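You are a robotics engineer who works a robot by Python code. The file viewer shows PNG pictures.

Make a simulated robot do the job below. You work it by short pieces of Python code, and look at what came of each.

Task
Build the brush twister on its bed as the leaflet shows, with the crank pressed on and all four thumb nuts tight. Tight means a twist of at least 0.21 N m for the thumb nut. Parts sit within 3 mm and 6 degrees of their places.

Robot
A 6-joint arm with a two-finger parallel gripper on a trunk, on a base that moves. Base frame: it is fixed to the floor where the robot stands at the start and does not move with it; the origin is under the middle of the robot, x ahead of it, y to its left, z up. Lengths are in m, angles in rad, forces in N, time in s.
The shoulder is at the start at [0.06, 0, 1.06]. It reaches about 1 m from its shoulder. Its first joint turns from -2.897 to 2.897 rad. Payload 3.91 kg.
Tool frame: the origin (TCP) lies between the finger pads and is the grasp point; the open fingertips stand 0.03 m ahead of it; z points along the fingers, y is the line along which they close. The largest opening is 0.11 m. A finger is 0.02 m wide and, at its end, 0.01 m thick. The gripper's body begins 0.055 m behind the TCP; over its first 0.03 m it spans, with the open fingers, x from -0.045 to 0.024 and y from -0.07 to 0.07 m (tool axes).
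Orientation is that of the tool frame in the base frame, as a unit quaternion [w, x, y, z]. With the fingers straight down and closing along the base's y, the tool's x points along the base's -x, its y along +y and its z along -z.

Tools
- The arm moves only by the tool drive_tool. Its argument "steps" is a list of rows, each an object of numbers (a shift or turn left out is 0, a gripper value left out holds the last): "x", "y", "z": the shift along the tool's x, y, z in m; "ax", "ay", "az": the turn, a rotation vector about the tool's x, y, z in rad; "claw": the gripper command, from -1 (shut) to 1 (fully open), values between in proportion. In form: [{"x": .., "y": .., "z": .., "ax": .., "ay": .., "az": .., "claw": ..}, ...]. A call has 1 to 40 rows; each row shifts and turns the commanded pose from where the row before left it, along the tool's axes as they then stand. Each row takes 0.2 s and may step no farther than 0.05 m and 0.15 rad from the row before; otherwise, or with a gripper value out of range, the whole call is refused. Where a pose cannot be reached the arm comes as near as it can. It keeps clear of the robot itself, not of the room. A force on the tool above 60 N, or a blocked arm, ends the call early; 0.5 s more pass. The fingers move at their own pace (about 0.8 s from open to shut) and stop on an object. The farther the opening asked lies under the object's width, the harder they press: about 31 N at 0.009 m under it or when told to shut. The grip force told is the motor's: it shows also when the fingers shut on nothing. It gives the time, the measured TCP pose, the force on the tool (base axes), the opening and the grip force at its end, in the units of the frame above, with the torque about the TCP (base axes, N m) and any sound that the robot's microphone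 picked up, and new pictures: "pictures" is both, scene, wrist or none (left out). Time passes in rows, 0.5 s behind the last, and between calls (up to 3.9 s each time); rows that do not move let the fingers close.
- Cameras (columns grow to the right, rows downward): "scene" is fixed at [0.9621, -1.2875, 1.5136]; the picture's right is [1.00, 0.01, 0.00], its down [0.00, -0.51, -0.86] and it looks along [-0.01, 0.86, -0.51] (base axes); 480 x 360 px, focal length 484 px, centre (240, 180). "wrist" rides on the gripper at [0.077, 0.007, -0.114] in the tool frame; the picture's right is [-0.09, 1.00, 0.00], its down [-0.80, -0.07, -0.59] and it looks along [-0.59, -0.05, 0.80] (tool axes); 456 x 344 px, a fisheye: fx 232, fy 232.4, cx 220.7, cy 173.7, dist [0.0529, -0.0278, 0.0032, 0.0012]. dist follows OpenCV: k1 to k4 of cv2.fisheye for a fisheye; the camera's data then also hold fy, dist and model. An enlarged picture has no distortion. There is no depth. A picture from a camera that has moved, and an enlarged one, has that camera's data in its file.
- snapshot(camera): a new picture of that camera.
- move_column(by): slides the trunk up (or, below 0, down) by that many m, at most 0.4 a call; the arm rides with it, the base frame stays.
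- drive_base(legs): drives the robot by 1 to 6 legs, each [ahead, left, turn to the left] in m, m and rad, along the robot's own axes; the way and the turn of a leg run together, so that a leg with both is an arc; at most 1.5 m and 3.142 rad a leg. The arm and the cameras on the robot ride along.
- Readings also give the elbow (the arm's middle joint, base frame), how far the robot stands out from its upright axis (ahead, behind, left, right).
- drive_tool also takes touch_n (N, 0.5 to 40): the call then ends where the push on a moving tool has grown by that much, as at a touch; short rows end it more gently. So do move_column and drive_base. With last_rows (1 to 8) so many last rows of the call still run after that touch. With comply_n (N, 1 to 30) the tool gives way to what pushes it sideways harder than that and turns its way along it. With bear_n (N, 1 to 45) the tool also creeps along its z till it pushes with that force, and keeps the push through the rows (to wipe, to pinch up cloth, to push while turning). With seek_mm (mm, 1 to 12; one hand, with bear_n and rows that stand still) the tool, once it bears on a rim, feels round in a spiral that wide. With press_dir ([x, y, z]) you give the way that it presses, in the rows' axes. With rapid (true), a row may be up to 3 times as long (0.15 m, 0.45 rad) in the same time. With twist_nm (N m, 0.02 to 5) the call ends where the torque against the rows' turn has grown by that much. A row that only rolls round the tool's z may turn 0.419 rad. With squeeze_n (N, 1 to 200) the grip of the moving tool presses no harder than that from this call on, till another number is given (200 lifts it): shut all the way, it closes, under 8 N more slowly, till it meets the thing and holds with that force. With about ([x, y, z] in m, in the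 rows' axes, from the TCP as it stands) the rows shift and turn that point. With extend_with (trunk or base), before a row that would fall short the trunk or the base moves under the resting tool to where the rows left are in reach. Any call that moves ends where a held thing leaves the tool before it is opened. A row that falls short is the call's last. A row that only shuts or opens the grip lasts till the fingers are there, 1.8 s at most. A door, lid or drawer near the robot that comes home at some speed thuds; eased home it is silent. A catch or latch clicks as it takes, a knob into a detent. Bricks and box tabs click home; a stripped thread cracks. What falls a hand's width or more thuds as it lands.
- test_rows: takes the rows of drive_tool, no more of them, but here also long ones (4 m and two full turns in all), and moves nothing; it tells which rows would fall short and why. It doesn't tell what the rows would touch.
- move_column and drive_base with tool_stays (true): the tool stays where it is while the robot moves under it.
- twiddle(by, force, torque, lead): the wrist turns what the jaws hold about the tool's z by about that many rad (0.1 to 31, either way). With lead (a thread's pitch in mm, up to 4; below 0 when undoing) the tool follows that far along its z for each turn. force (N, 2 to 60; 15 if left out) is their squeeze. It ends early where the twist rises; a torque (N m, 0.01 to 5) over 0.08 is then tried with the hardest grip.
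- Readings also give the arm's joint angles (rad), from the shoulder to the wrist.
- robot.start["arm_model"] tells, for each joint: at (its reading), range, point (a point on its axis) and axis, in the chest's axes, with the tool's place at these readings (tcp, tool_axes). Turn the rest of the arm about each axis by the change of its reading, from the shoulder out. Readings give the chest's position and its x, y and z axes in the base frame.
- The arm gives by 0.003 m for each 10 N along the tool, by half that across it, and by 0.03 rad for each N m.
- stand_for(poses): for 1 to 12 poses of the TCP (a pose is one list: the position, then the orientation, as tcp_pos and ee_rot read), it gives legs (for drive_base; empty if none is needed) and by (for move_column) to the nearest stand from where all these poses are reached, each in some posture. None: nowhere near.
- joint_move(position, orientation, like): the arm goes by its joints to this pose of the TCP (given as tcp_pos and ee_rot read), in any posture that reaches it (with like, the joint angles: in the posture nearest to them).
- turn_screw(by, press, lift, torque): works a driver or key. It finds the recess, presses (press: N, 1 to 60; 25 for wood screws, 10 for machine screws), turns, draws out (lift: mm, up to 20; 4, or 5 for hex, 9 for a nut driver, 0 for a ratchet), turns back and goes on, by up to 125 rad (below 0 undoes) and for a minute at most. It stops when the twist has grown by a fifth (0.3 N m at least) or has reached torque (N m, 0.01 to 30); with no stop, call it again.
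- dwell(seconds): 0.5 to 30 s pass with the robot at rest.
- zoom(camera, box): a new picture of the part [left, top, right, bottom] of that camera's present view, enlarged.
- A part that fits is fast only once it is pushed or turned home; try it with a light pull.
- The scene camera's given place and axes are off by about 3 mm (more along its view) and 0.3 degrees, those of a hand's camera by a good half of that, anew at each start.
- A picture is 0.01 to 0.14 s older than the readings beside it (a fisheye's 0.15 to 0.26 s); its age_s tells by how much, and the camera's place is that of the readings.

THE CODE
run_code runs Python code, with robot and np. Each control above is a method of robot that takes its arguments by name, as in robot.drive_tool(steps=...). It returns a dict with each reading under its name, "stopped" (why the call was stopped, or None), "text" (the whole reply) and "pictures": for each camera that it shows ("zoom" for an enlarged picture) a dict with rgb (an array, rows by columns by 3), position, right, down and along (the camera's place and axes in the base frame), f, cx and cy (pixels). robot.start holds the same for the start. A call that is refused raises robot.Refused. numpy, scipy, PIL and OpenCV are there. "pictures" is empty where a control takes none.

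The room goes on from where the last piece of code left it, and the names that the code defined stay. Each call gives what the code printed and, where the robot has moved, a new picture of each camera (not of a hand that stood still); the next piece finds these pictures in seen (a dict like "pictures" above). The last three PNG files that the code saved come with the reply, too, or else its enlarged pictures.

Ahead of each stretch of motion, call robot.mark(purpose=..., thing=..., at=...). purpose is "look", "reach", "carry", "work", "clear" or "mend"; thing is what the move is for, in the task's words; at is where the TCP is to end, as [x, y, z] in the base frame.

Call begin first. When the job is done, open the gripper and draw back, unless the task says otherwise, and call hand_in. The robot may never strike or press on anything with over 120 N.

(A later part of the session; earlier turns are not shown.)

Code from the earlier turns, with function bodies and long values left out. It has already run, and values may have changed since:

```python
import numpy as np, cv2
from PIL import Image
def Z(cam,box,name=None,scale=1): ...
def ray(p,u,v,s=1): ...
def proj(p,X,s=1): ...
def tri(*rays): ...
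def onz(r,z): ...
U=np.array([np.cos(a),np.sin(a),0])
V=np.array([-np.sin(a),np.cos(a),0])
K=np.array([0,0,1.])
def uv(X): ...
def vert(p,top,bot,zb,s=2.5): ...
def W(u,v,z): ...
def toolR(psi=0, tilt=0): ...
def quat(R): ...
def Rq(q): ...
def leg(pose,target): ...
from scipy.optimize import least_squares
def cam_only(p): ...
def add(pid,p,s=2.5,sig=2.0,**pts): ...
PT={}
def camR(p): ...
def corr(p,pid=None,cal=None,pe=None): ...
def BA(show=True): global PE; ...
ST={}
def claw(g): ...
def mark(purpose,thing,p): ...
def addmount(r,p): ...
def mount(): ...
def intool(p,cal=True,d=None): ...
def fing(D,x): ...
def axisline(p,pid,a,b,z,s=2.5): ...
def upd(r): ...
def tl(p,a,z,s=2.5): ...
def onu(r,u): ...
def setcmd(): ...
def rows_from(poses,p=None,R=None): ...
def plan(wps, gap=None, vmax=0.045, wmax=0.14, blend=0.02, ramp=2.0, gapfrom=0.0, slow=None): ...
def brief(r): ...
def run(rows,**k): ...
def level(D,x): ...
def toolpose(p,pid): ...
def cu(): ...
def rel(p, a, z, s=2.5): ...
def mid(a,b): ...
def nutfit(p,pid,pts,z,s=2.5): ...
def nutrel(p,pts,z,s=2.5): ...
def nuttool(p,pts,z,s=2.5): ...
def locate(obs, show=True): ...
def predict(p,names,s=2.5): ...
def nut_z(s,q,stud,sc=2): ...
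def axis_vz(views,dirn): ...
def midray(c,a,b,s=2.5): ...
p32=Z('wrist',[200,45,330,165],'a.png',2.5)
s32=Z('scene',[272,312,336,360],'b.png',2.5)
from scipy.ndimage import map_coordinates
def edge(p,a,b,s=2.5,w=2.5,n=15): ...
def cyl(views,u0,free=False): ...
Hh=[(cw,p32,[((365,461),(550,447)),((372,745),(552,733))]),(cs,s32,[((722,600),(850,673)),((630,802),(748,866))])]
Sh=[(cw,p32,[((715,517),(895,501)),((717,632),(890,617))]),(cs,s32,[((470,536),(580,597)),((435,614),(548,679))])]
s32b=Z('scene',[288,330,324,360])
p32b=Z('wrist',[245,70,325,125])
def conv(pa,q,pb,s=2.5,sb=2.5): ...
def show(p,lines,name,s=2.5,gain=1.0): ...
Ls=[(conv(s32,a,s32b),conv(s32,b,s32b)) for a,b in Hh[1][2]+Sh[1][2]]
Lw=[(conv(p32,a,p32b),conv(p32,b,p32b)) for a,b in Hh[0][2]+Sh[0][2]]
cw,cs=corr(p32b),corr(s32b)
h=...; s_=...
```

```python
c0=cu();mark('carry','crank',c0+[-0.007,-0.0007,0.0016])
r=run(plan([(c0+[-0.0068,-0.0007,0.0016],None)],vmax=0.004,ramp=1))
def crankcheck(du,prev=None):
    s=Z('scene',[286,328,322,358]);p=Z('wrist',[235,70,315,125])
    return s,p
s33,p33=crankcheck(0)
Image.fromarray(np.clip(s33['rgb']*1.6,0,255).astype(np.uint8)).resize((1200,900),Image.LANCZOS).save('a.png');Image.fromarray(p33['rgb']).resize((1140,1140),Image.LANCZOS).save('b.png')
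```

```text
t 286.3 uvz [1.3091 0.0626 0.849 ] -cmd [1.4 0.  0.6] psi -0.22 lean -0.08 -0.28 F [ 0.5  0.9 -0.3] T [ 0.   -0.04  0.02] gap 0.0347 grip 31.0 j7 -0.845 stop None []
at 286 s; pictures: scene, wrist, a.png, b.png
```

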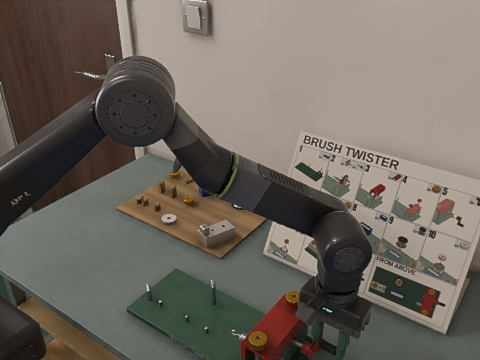

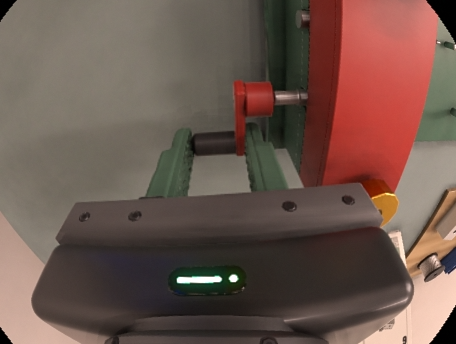

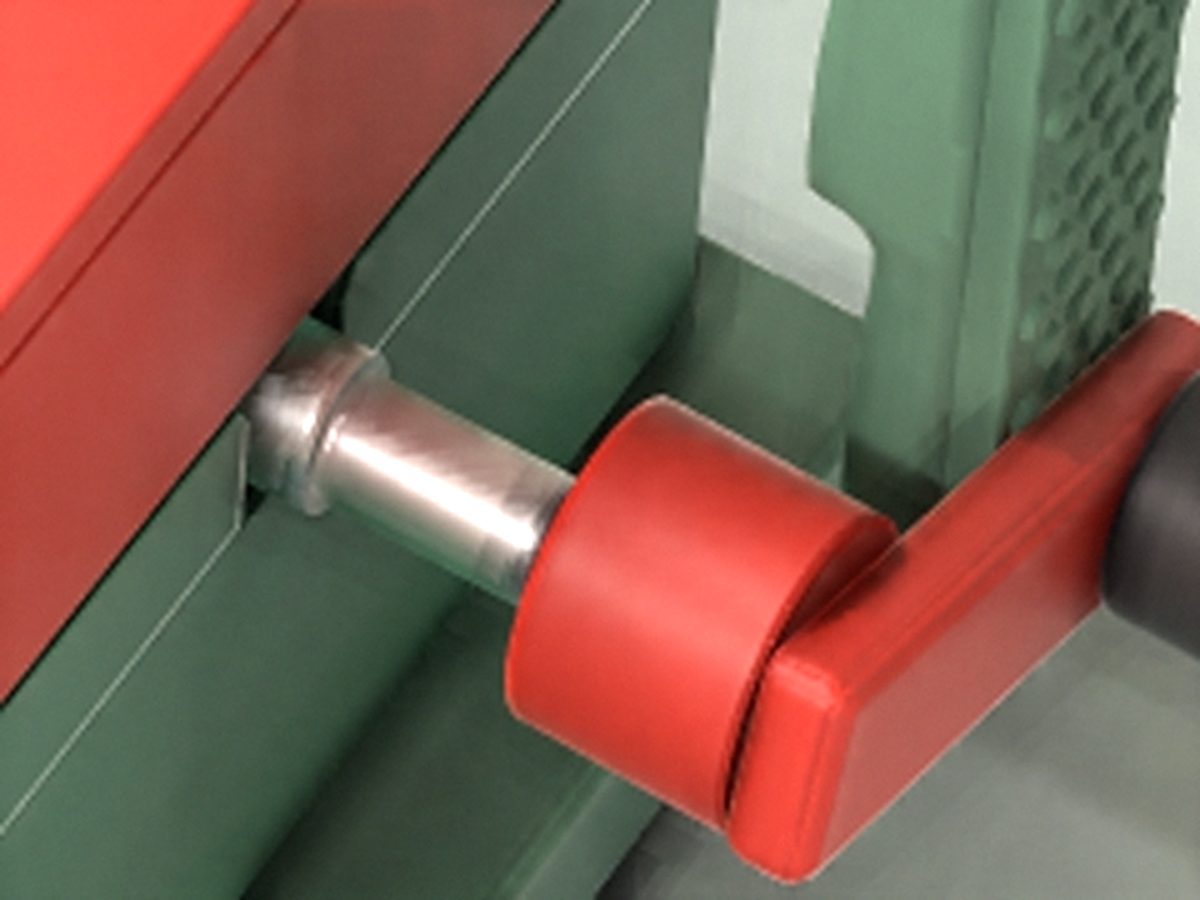

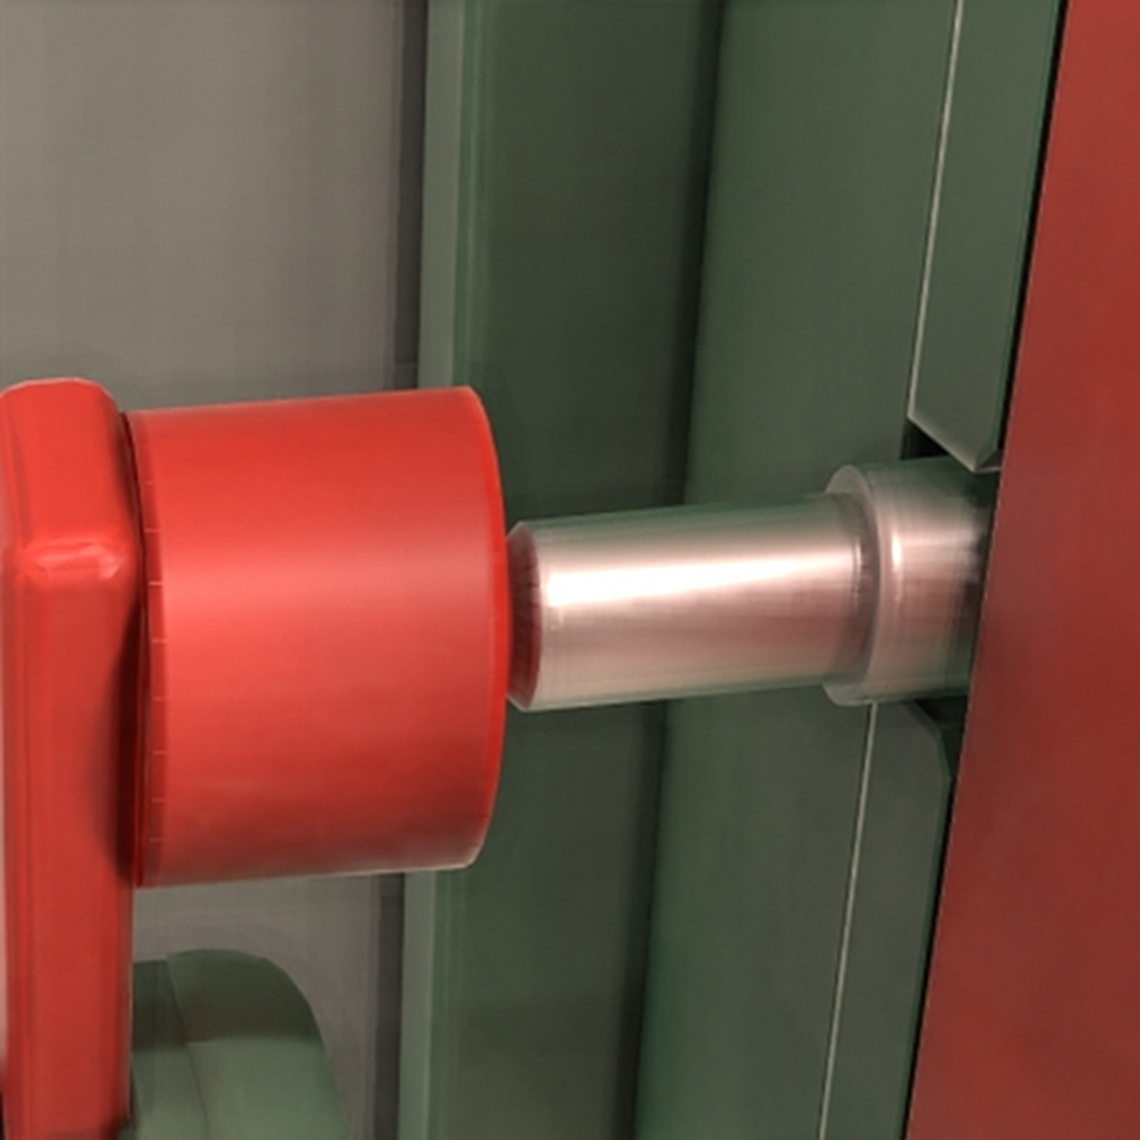

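```python
cw,cs=corr(p33),corr(s33)
h,eh=cyl([(cw,p33,[((150,409),(465,387)),((155,886),(462,866))]),(cs,s33,[((675,400),(885,518)),((520,718),(720,830))])],1.276)
s_,es=cyl([(cw,p33,[((530,521),(820,494)),((530,711),(820,684))]),(cs,s33,[((392,382),(570,474)),((335,507),(510,602))])],1.273)
d=(s_-h)[:2];print(h,eh,s_,es,'diff mm',d*1e3)
if np.abs(d).max()<0.0012:
    c0=cu();mark('work','crank',c0+[-0.016,0,0])
    e=np.array([0,d[0],d[1]])*0.8
    r=run(plan([(c0+e+[-0.001,0,0],None),(c0+e+[-0.0195,0,0],None)],vmax=0.002,ramp=1,blend=0.0005),touch_n=18)
    print(r['text'])
    s34=Z('scene',[276,322,324,358],'a.png',2);p34=Z('wrist',[215,60,315,150],'b.png',2)
```

```text
[0.0314 0.8356 0.01   0.     0.    ] 0.1053391170062308 [0.0313 0.8353 0.004  0.     0.    ] 0.08515047075033857 diff mm [-0.1432 -0.3301]
t 288.7 uvz [1.2919 0.062  0.8486] -cmd [ 3.7 -0.5  0.4] psi 0.06 lean 0.43 -0.08 F [ 7.6  1.  -1.6] T [ 0.08 -0.18  0.21] gap 0.0347 grip 31.0 j7 -0.829 stop None ['heard: snap']
t: 288.7
tcp_pos: [1.0944, -0.6903, 0.849]
ee_rot: [0.001, -0.462, 0.887, -0.003]
force: [6.8, -3.6, -1.6]
wrist_torque: [-0.04, -0.19, 0.21]
finger_gap: 0.0347
gripper_force: 31.0
joint angles: [0.836, 1.134, 0.0, 0.988, -0.007, 1.011, -0.829]
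elbow: [0.8059, -0.6597, 1.2831]
joints allow a turn about the tool's z of: [3.84, -2.094]
trunk travel left (down, up): [-0.475, 0.065]
robot x, y, heading: [0.4027, -0.7544, 0.969]
stands out: [0.553, 0.28, 0.28, 0.586]
chest position: [0.4072, -0.7571, 1.0608]
chest axes: [[0.5693, 0.8221, -0.0014], [-0.8221, 0.5693, 0.0028], [0.0031, -0.0005, 1.0]]
heard: snap
at 289 s; pictures: scene, wrist, a.png, b.png
```

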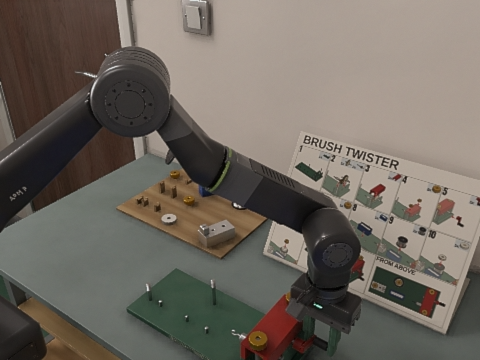

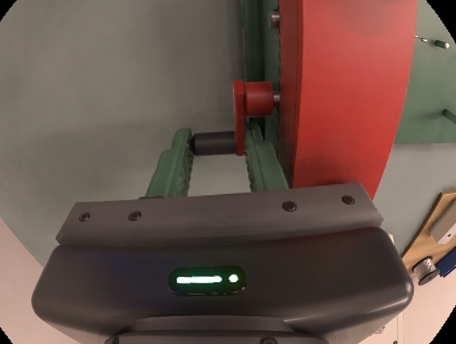

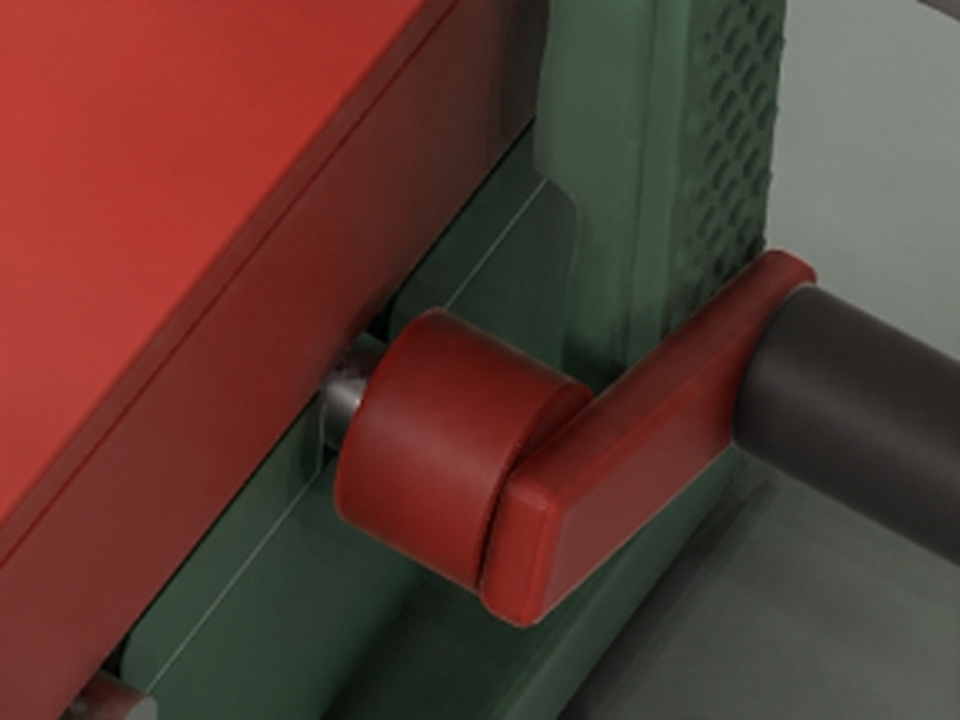

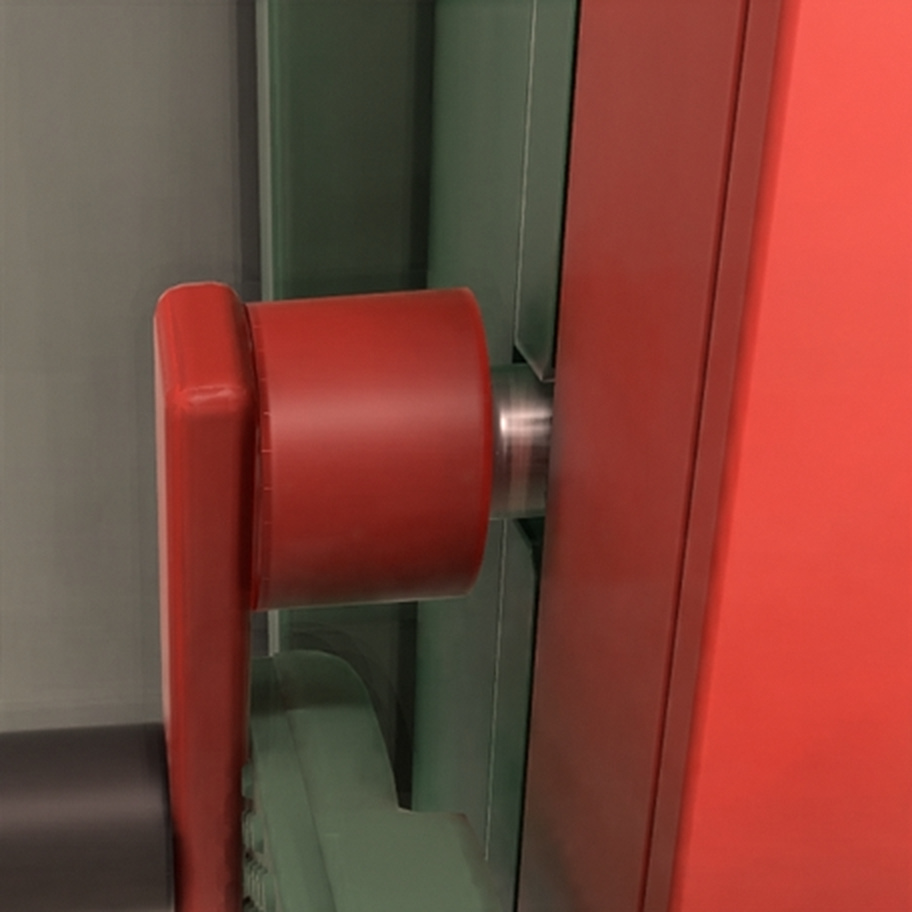

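```python
c0=cu();mark('work','crank',uv(ST['p'])+[0.002,0,0])
r=run([{'y':-0.001}]*5+[{},{},{}],touch_n=12)
p35=Z('wrist',[215,60,315,150],'b.png',2)
```

```text
t 290.5 uvz [1.293  0.0617 0.8473] -cmd [-0.2 -0.8 -0.9] psi -0.19 lean 0.06 -0.21 F [-2.3  2.2  0. ] T [ 0.03 -0.05  0.06] gap 0.0347 grip 30.9 j7 -0.831 stop None ['mean force: [-0.23, 0.97, -0.96]']
at 291 s; pictures: scene, wrist, b.png
```

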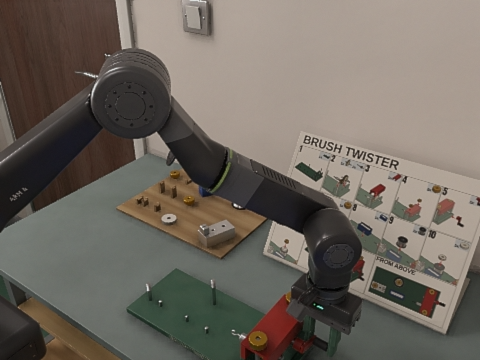

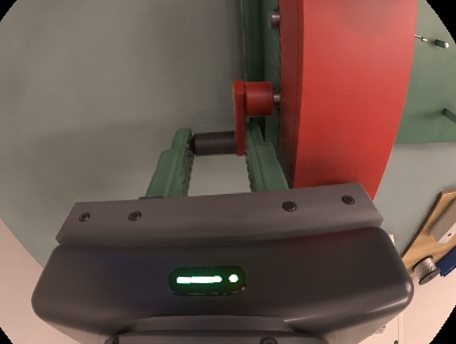

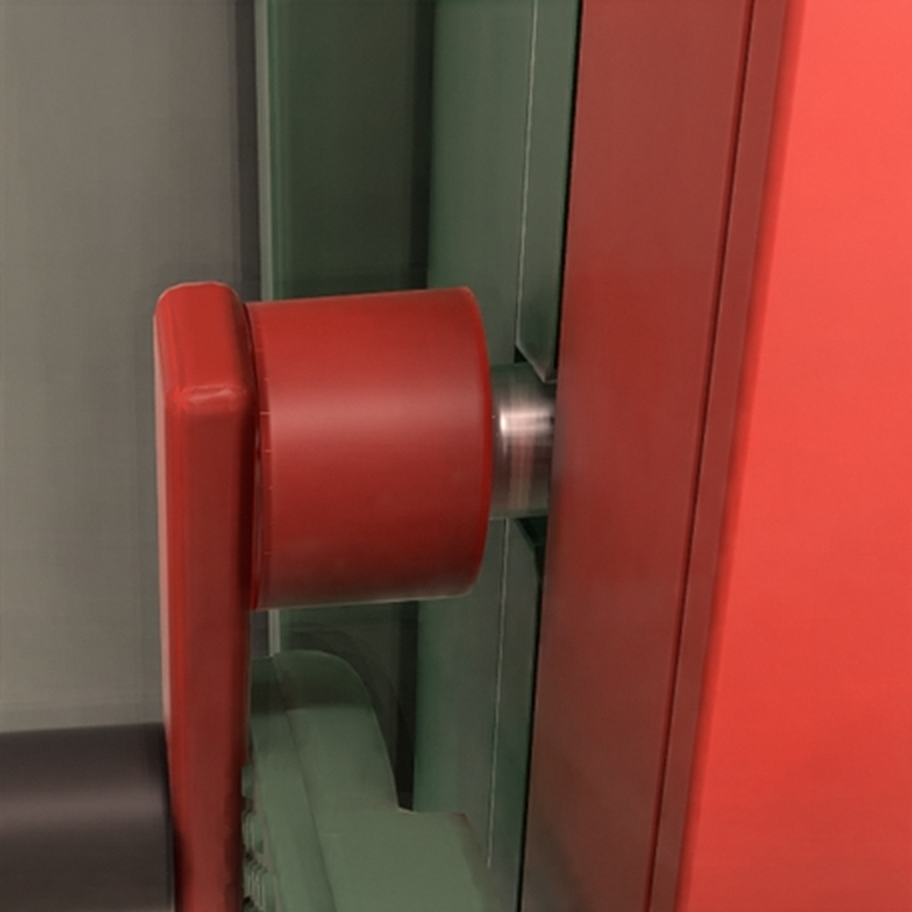

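```python
r=run([{'y':-0.001}]*3+[{},{},{}],touch_n=6)
p36=Z('wrist',[215,60,315,150],'b.png',2)
```

```text
t 291.9 uvz [1.295  0.0624 0.8467] -cmd [-1.2 -0.  -1.5] psi -0.17 lean -0.10 -0.19 F [-5.1  1.2 -0.9] T [ 0.1  -0.06  0.02] gap 0.0347 grip 31.1 j7 -0.833 stop None ['mean force: [-4.41, 2.65, -1.68]']
at 292 s; pictures: scene, wrist, b.png
```

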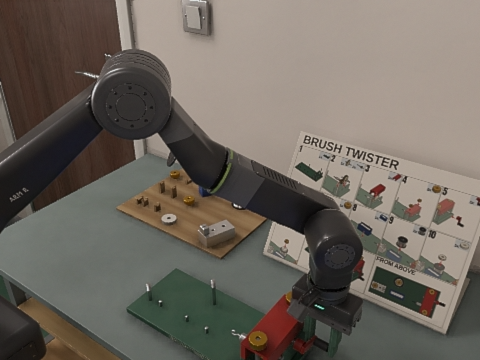

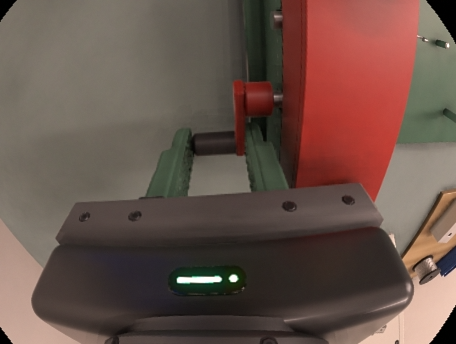

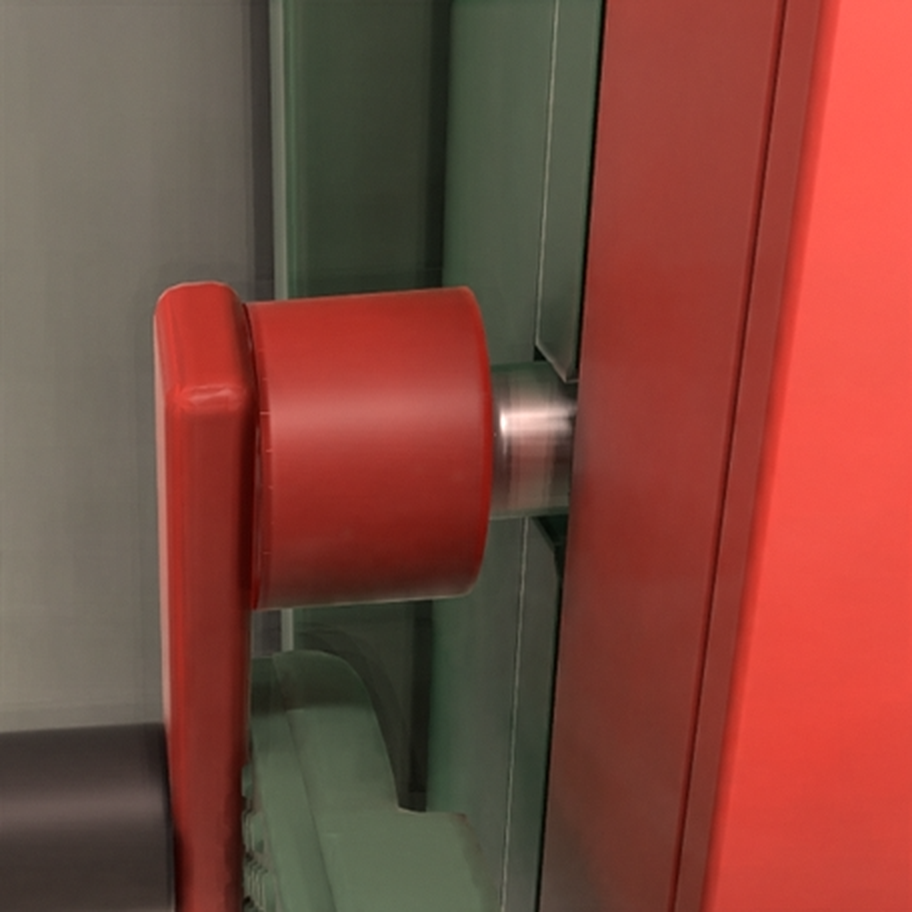

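```python
c0=cu();mark('clear','crank',c0+[-0.002,0,0.1])
r=run([{'y':0.002},{'claw':claw(0.0405)}])
p37=Z('wrist',[170,50,315,180],'b.png',2)
BA(show=['blkH','blkh','blk1','blk2','blk3','blk4','bl1','bl2','bl3','bl4','bl4b','nut1','spool','washer','studA','pin1','pin2','pin3','studS','bedFL'])
```

```text
t 292.8 uvz [1.2952 0.0608 0.8467] -cmd [ 1.  -1.7 -1.5] psi -0.20 lean 0.08 -0.10 F [ 0.5  0.6 -0.2] T [ 0.02 -0.02  0.  ] gap 0.0405 grip 0.0 j7 -0.833 stop None []
rms 0.47 S [-0.3346  0.3522  0.7244  1.0388 -4.7636  0.2051] 
W [0.9545 1.2062 2.0592 2.3371 3.4764 3.2757] +- [0.1558 0.2509 0.5652 0.8212 0.599  0.7044]
outl []
nut1 [0.6376 0.3984 0.804 ] [0.5 0.8 0.9]
washer [0.776  0.2222 0.7956] [0.3 0.3 0.6]
spool [0.8828 0.3956 0.826 ] [0.4 0.4 0.7]
bl1 [0.7478 0.376  0.8235] [0.4 0.4 0.7]
bl2 [0.7883 0.4447 0.8232] [0.4 0.5 0.7]
bl3 [0.8153 0.4282 0.8242] [0.4 0.4 0.7]
bl4 [0.7747 0.36   0.8239] [0.4 0.4 0.7]
bl4b [0.7746 0.3599 0.7866] [0.4 0.4 0.7]
blkH [0.9293 0.2548 0.8155] [0.3 0.3 0.6]
blkh [0.9187 0.2268 0.8156] [0.3 0.3 0.6]
blk1 [0.9178 0.2804 0.8154] [0.4 0.3 0.6]
blk2 [0.9549 0.2663 0.8153] [0.4 0.3 0.6]
blk3 [0.9267 0.1922 0.8152] [0.3 0.3 0.6]
blk4 [0.8899 0.2062 0.8151] [0.3 0.3 0.6]
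studA [ 0.9444 -0.0136  0.8383] [0.4 0.3 0.6]
pin1 [ 0.9743 -0.0136  0.8071] [0.4 0.3 0.6]
pin2 [ 1.0443 -0.0136  0.8071] [0.3 0.4 0.6]
bedFL [ 0.9204 -0.0577  0.7927] [0.4 0.4 0.6]
studS [1.0592 0.0534 0.8583] [0.3 0.3 0.6]
pin3 [ 1.0942 -0.0137  0.8071] [0.3 0.4 0.6]
{'w30': [0.7, 0.3, 0.4, 0.1, -0.3, 0.1], 'w5': [-0.5, -0.2, -0.7, -0.0, 0.6, -0.5], 'w7': [-0.9, 0.5, -0.2, 0.1, 0.2, 0.0], 'w9': [0.7, 0.1, 0.2, -0.5, -0.6, 1.1]}
at 293 s; pictures: scene, wrist, b.png
```

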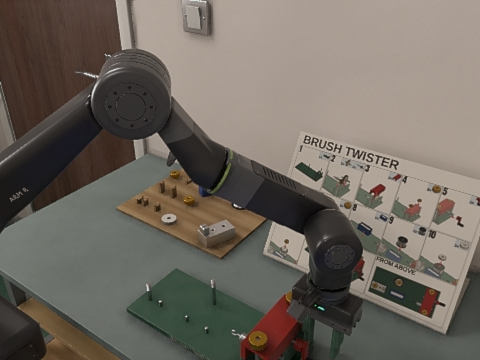

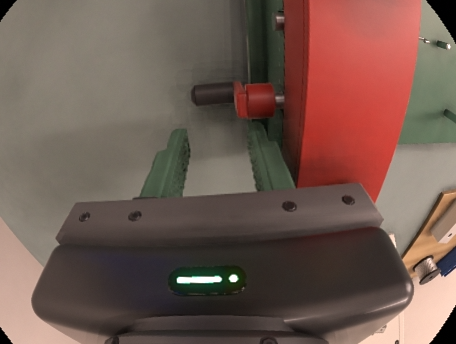

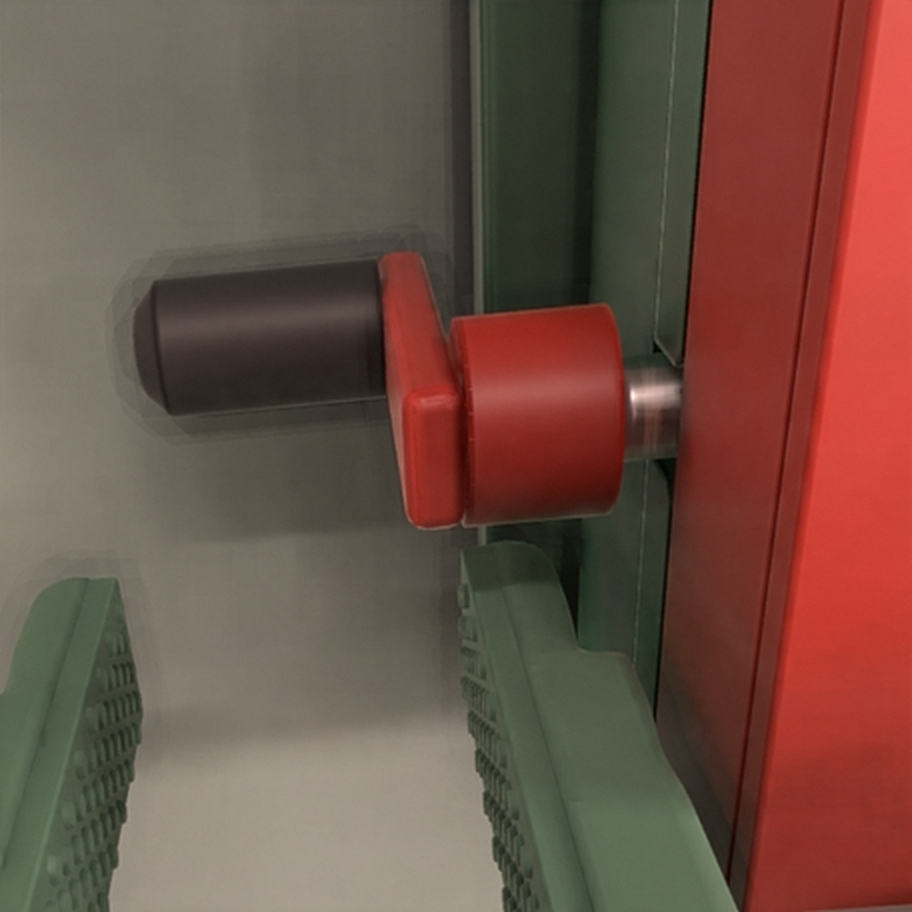

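```python
Hh_,hh_=uv(PT['blkH']),uv(PT['blkh'])
e1=uv(PT['blk1']+PT['blk2']-PT['blk3']-PT['blk4']);psiB=np.arctan2(-e1[0],e1[1]);fB=e1/np.linalg.norm(e1);gB=Hh_-0.019*fB;print(np.degrees(psiB),gB)
RB=toolR(psiB);c0=cu()
mark('reach','clamp block',(gB[0],gB[1],0.858))
rows=plan([((c0[0]+0.001,c0[1],0.93),None,0.025),((1.25,0.08,0.955),None),((0.96,0.21,0.92),RB),((gB[0],gB[1],0.895),RB,0.035),((gB[0],gB[1],0.858),RB,0.02)],gap=0.056,gapfrom=0.35)
r=run(rows)
p38=Z('wrist',[140,25,300,185],'a.png',2.5)
s38=Z('scene',[225,280,332,360],'b.png',2)
```

```text
-20.736982197473512 [0.9225 0.2371 0.8155]
t 297.0 uvz [0.9225 0.2364 0.8568] -cmd [-0.  -0.6 -1.2] psi -20.55 lean 0.13 0.10 F [ 0.4 -0.4  0.6] T [ 0.05 -0.02 -0.04] gap 0.0563 grip 0.1 j7 0.199 stop None []
at 297 s; pictures: scene, wrist, a.png, b.png
```

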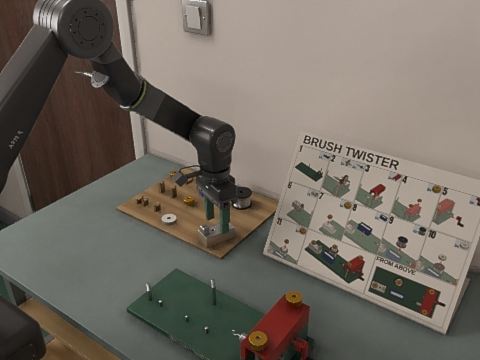

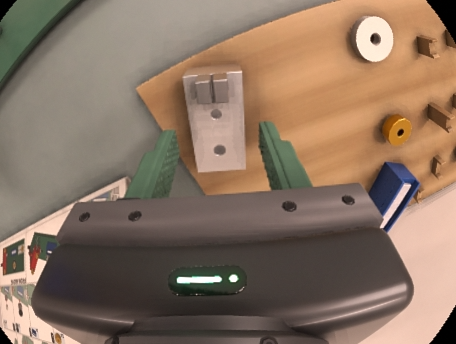

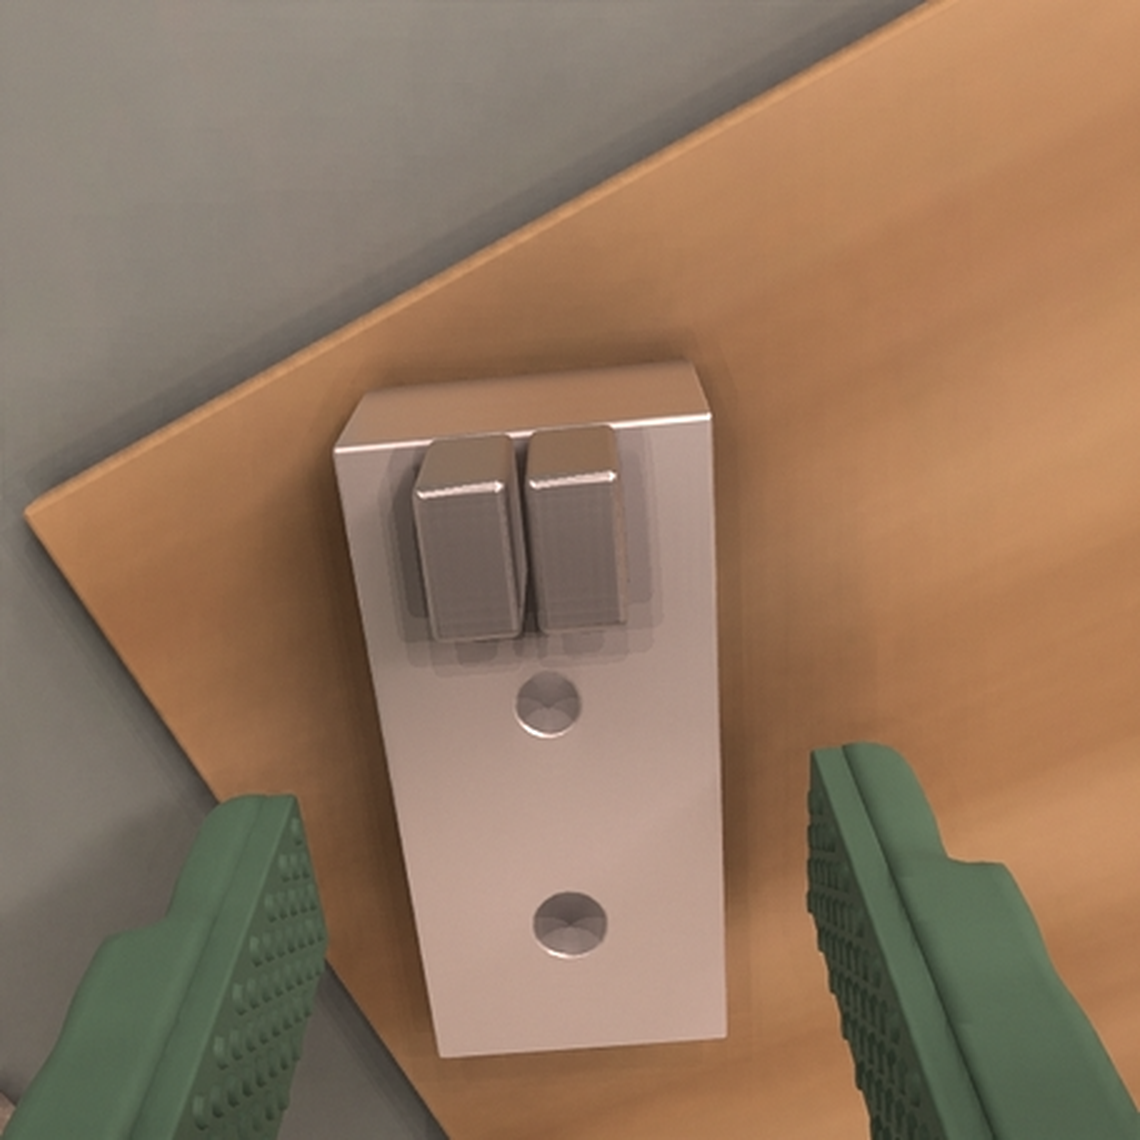

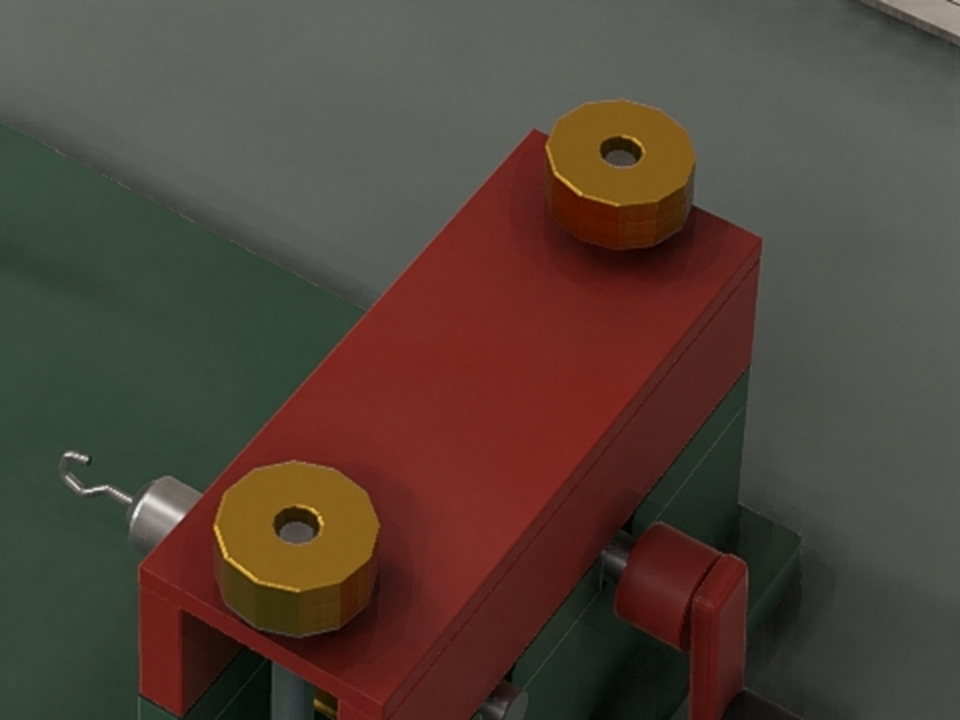

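```python
A_,B_=rel(p38,(570,925),0.8155),rel(p38,(548,705),0.8155);print(A_,B_);g=A_-0.019*fB;print(g)
assert np.abs(g[:2]).max()<0.003
c0=cu();mark('reach','clamp block',(gB[0],gB[1],0.8275))
r=run(plan([(c0+[g[0]*0.7,g[1]*0.7,0.8275-ST['p'][2]],None)],vmax=0.016,ramp=1)+[{},{'claw':-1}])
p39=Z('wrist',[140,45,300,200],'a.png',2.5)
```

```text
[ 0.0063  0.0159 -0.0413] [-0.0042 -0.0118 -0.0413]
[-0.0004 -0.0019 -0.0413]
t 299.1 uvz [0.9229 0.2359 0.8279] -cmd [ 0.6  0.2 -0.9] psi -20.51 lean 0.13 0.03 F [ 1.2 -0.6  0.1] T [ 0.03 -0.   -0.03] gap 0.04 grip 31.3 j7 0.201 stop None ['mean force: [0.19, -0.1, 0.05]']
at 299 s; pictures: scene, wrist, a.png
```

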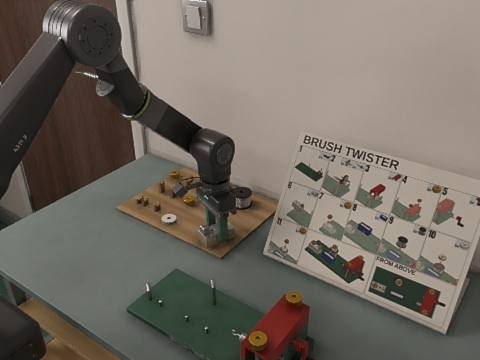

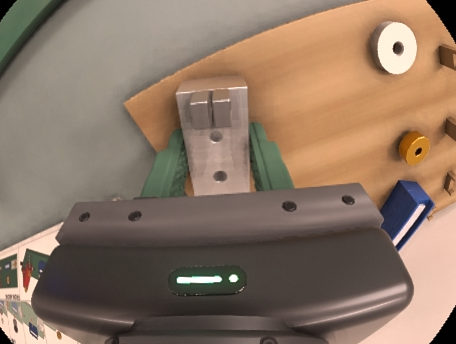

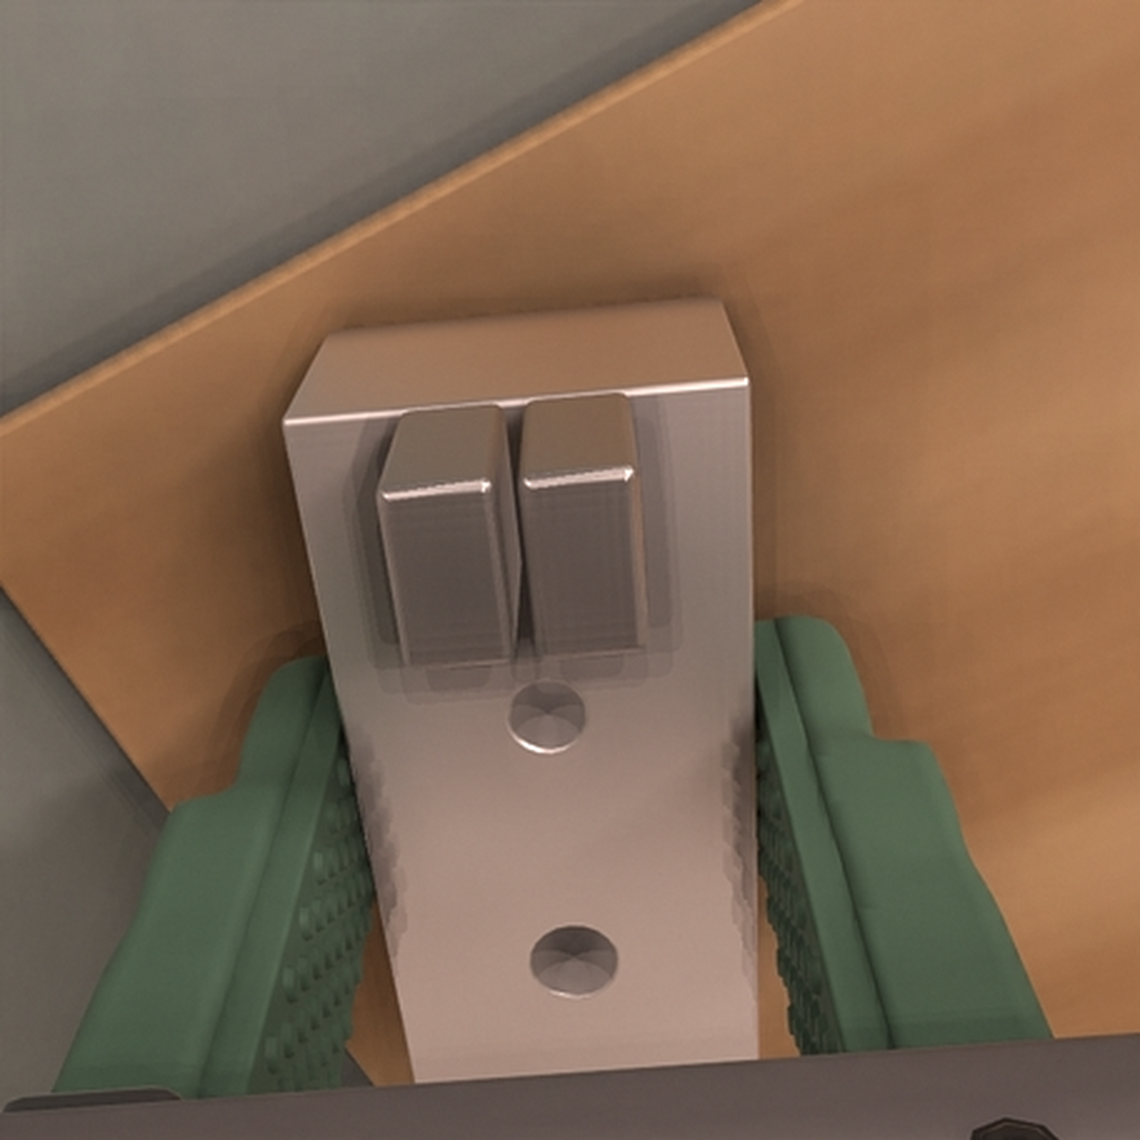

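```python
zb=0.0124;bH,bh=tl(p39,(574,961),zb),tl(p39,(547,716),zb);print(bH,bh,tl(p39,(285,422),zb),tl(p39,(748,381),zb),tl(p39,(415,1080),zb),tl(p39,(757,1057),zb))
R2=toolR(np.radians(90));sA_=uv(PT['studA']);T1=sA_-uv(R2@bH);T1[2]=0.884;print(T1)
c0=cu();mark('carry','clamp block',T1)
rows=plan([((c0[0],c0[1],0.86),None,0.02),((0.93,0.19,0.90),toolR(np.radians(-5))),((T1[0]-0.003,T1[1]+0.02,0.912),toolR(np.radians(85))),((T1[0],T1[1],0.905),R2,0.02),(T1,R2,0.014)])
print(len(rows),robot.test_rows(steps=rows)['text'])
r=run(rows)
p40=Z('wrist',[90,0,330,200],'a.png',2.5);print(predict(p40,['pin1','pin2','pin3','studS','bedFL','bedBL']))
s40=Z('scene',[115,235,215,320],'b.png',2.5)
```

```text
[-0.0204 -0.0002  0.0124] [ 0.0094 -0.0002  0.0124] [ 0.0392 -0.0196  0.0124] [0.039  0.0198 0.0124] [-0.036  -0.0201  0.0124] [-0.0361  0.0195  0.0124]
[ 0.9649 -0.0138  0.884 ]
19 every row is in reach
t 303.3 uvz [ 0.9642 -0.0143  0.8842] -cmd [-0.6 -0.4  0.2] psi 90.08 lean 0.16 -0.33 F [ 0.5 -0.2 -3.3] T [-0.02 -0.02 -0.01] gap 0.04 grip 31.3 j7 -1.951 stop None []
{'pin1': [616.0, 680.0], 'pin2': [578.0, 305.0], 'pin3': [536.0, -119.0], 'studS': [20.0, 200.0], 'bedFL': [788.0, 837.0], 'bedBL': [281.0, 879.0]}
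at 303 s; pictures: scene, wrist, a.png, b.png
```

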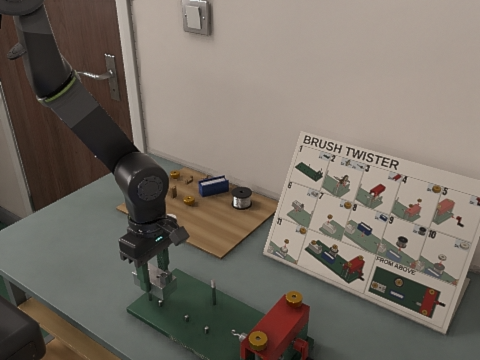

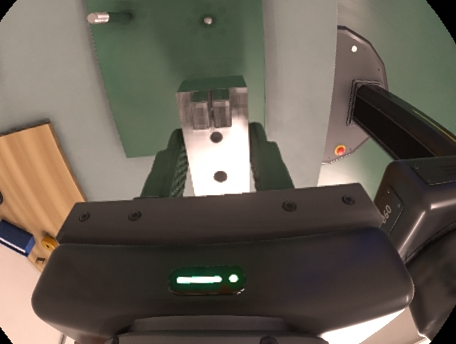

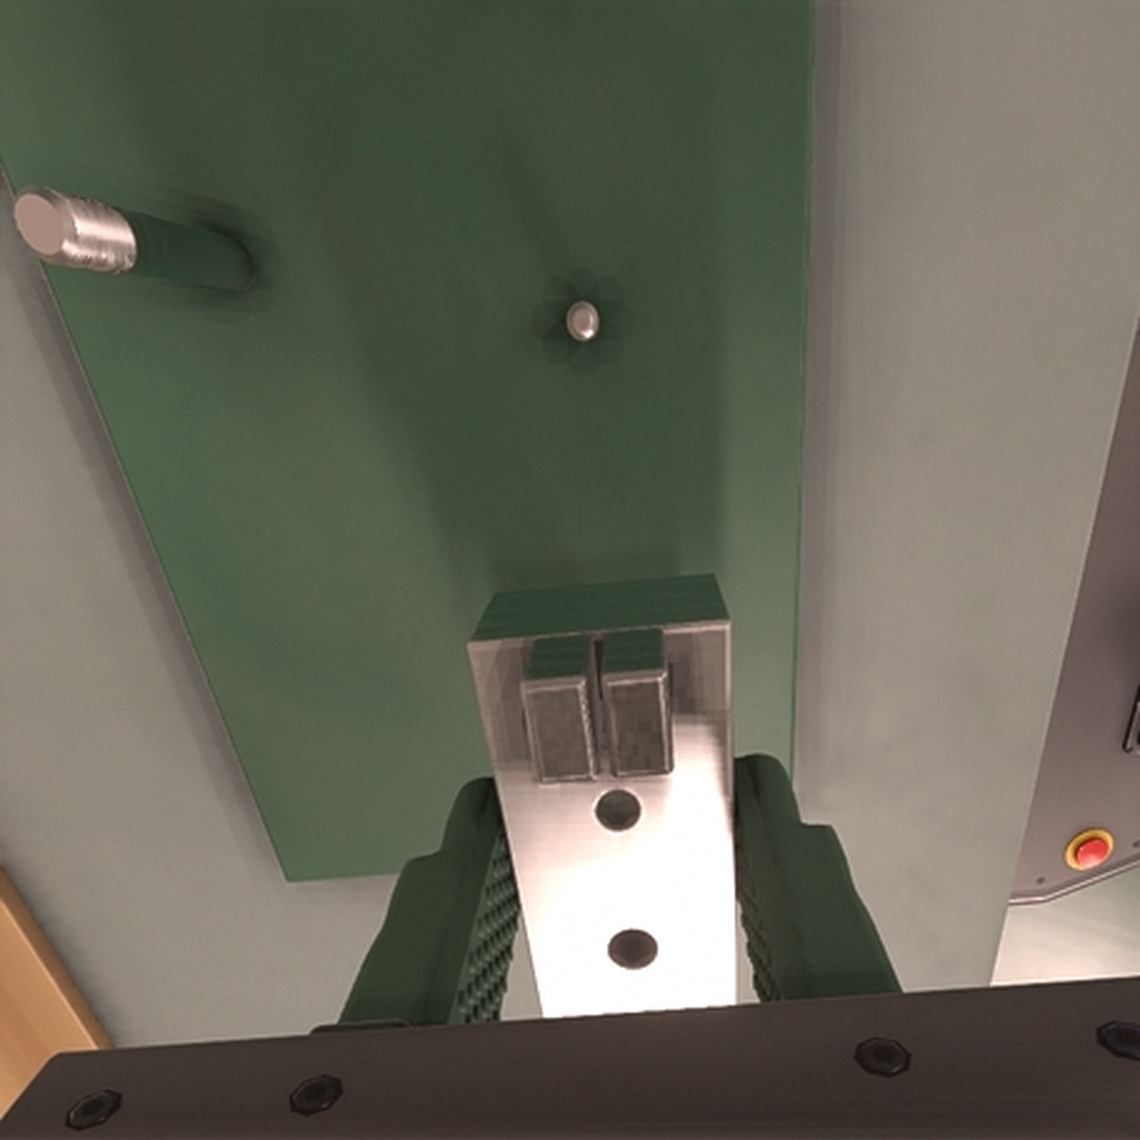

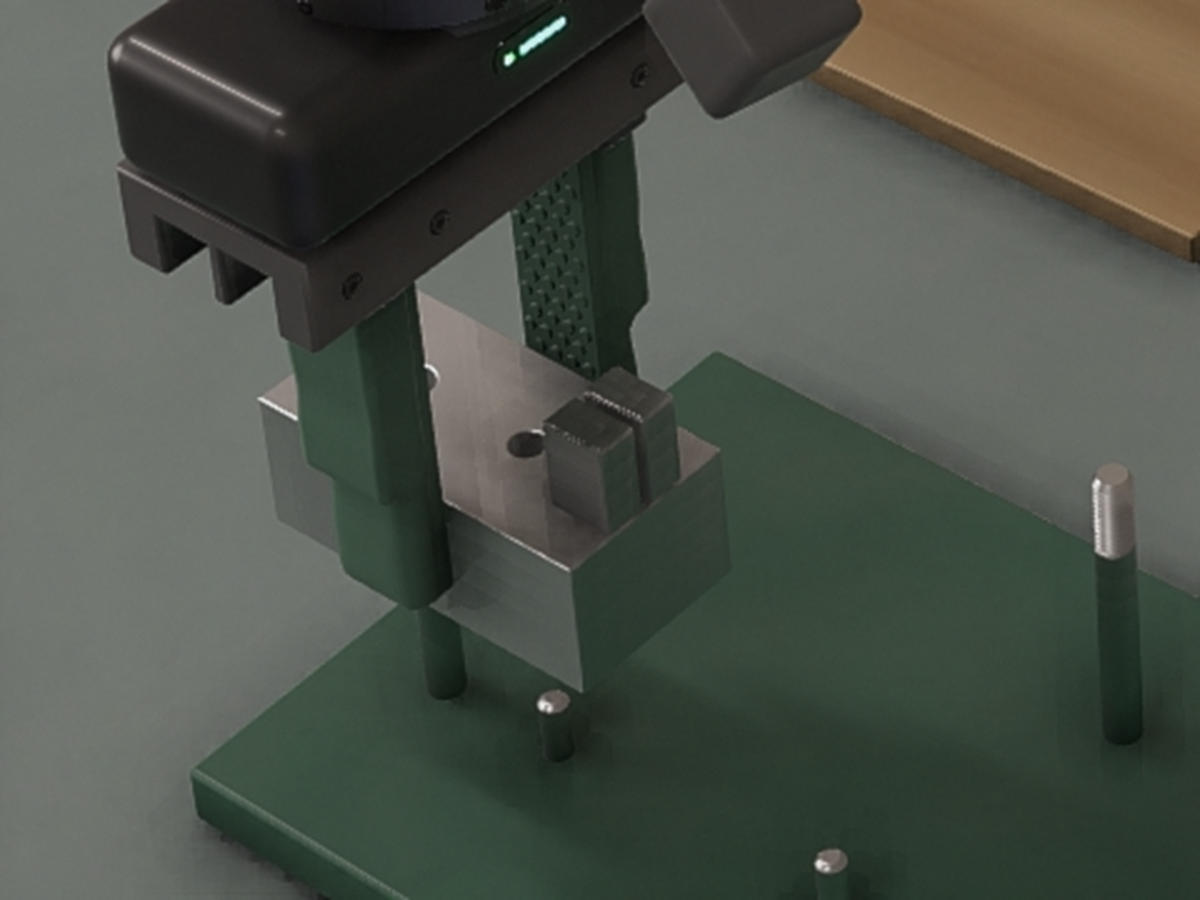

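```python
print('scene check',{n:proj(corr(s40),PT[n],2.5).round(0) for n in ['studS','pin1','pin2','bedFL','bedBL']})
tp,tR=locate([(p40,2.5,dict(pin2=(583,320),studS=(37,224),bedBL=(287,881)))])
print('H',(uv(PT['studA'])-uv(tp+tR@(bH+[0,0,0.029])))*1e3,'h',(uv(PT['pin1'])-uv(tp+tR@(bh+[0,0,0.029])))*1e3)
print('in hand',tl(p40,(632,949),zb),tl(p40,(618,810),zb))
for nm,x in [('h',bh),('corner',np.array([0.039,0.0198,zb])),('corner2',np.array([0.0392,-0.0196,zb]))]: print(nm,proj(corr(s40),tp+tR@x,2.5))
```

```text
scene check {'studS': array([1112.,  475.]), 'pin1': array([553., 697.]), 'pin2': array([830., 857.]), 'bedFL': array([193., 769.]), 'bedBL': array([716., 350.])}
located [ 0.9663 -0.0137  0.885 ] corr mm [2.05 0.55 0.87] res [-0.2 -0.5 -0.3 -1.  -0.3  1.3]
H [-1.5391  0.1333 -5.2648] h [ -1.4908   0.1107 -36.5976]
in hand [-0.0205 -0.0002  0.0124] [0.0095 0.0001 0.0124]
h [527.9047 438.4045]
corner [570.0841 564.7431]
corner2 [720.0185 443.9475]
at 303 s; pictures: none, as the robot has not moved
```

```python
c0=cu();e=np.array([-0.0011,0.0002,0]);mark('carry','clamp block',(0.9648,-0.0138,0.834))
r=run(plan([(c0+e+[0,0,-0.003],None),(c0+e+[0,0,-0.055],None)],vmax=0.005,ramp=1,blend=0.0015),touch_n=9)
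p41=Z('wrist',[140,45,300,200],'a.png',2)
s41=Z('scene',[115,250,215,325],'b.png',2)
```

```text
t 304.4 uvz [ 0.9639 -0.0144  0.88  ] -cmd [ 0.1 -0.7 51. ] psi 90.09 lean 0.23 -0.28 F [ 1.  -0.3 -0.1] T [-0.03  0.04 -0.01] gap 0.04 grip 30.8 j7 -1.953 stop stopped in row 3: the force on the tool changed by as much as was asked; the commanded pose now lies on the row's line, as far along as the tool got ["stopped in row 3: the force on the tool changed by as much as was asked; the commanded pose now lies on the row's line, as far along as the tool got"]
  (cmd reset to measured)
at 304 s; pictures: scene, wrist, a.png, b.png
```

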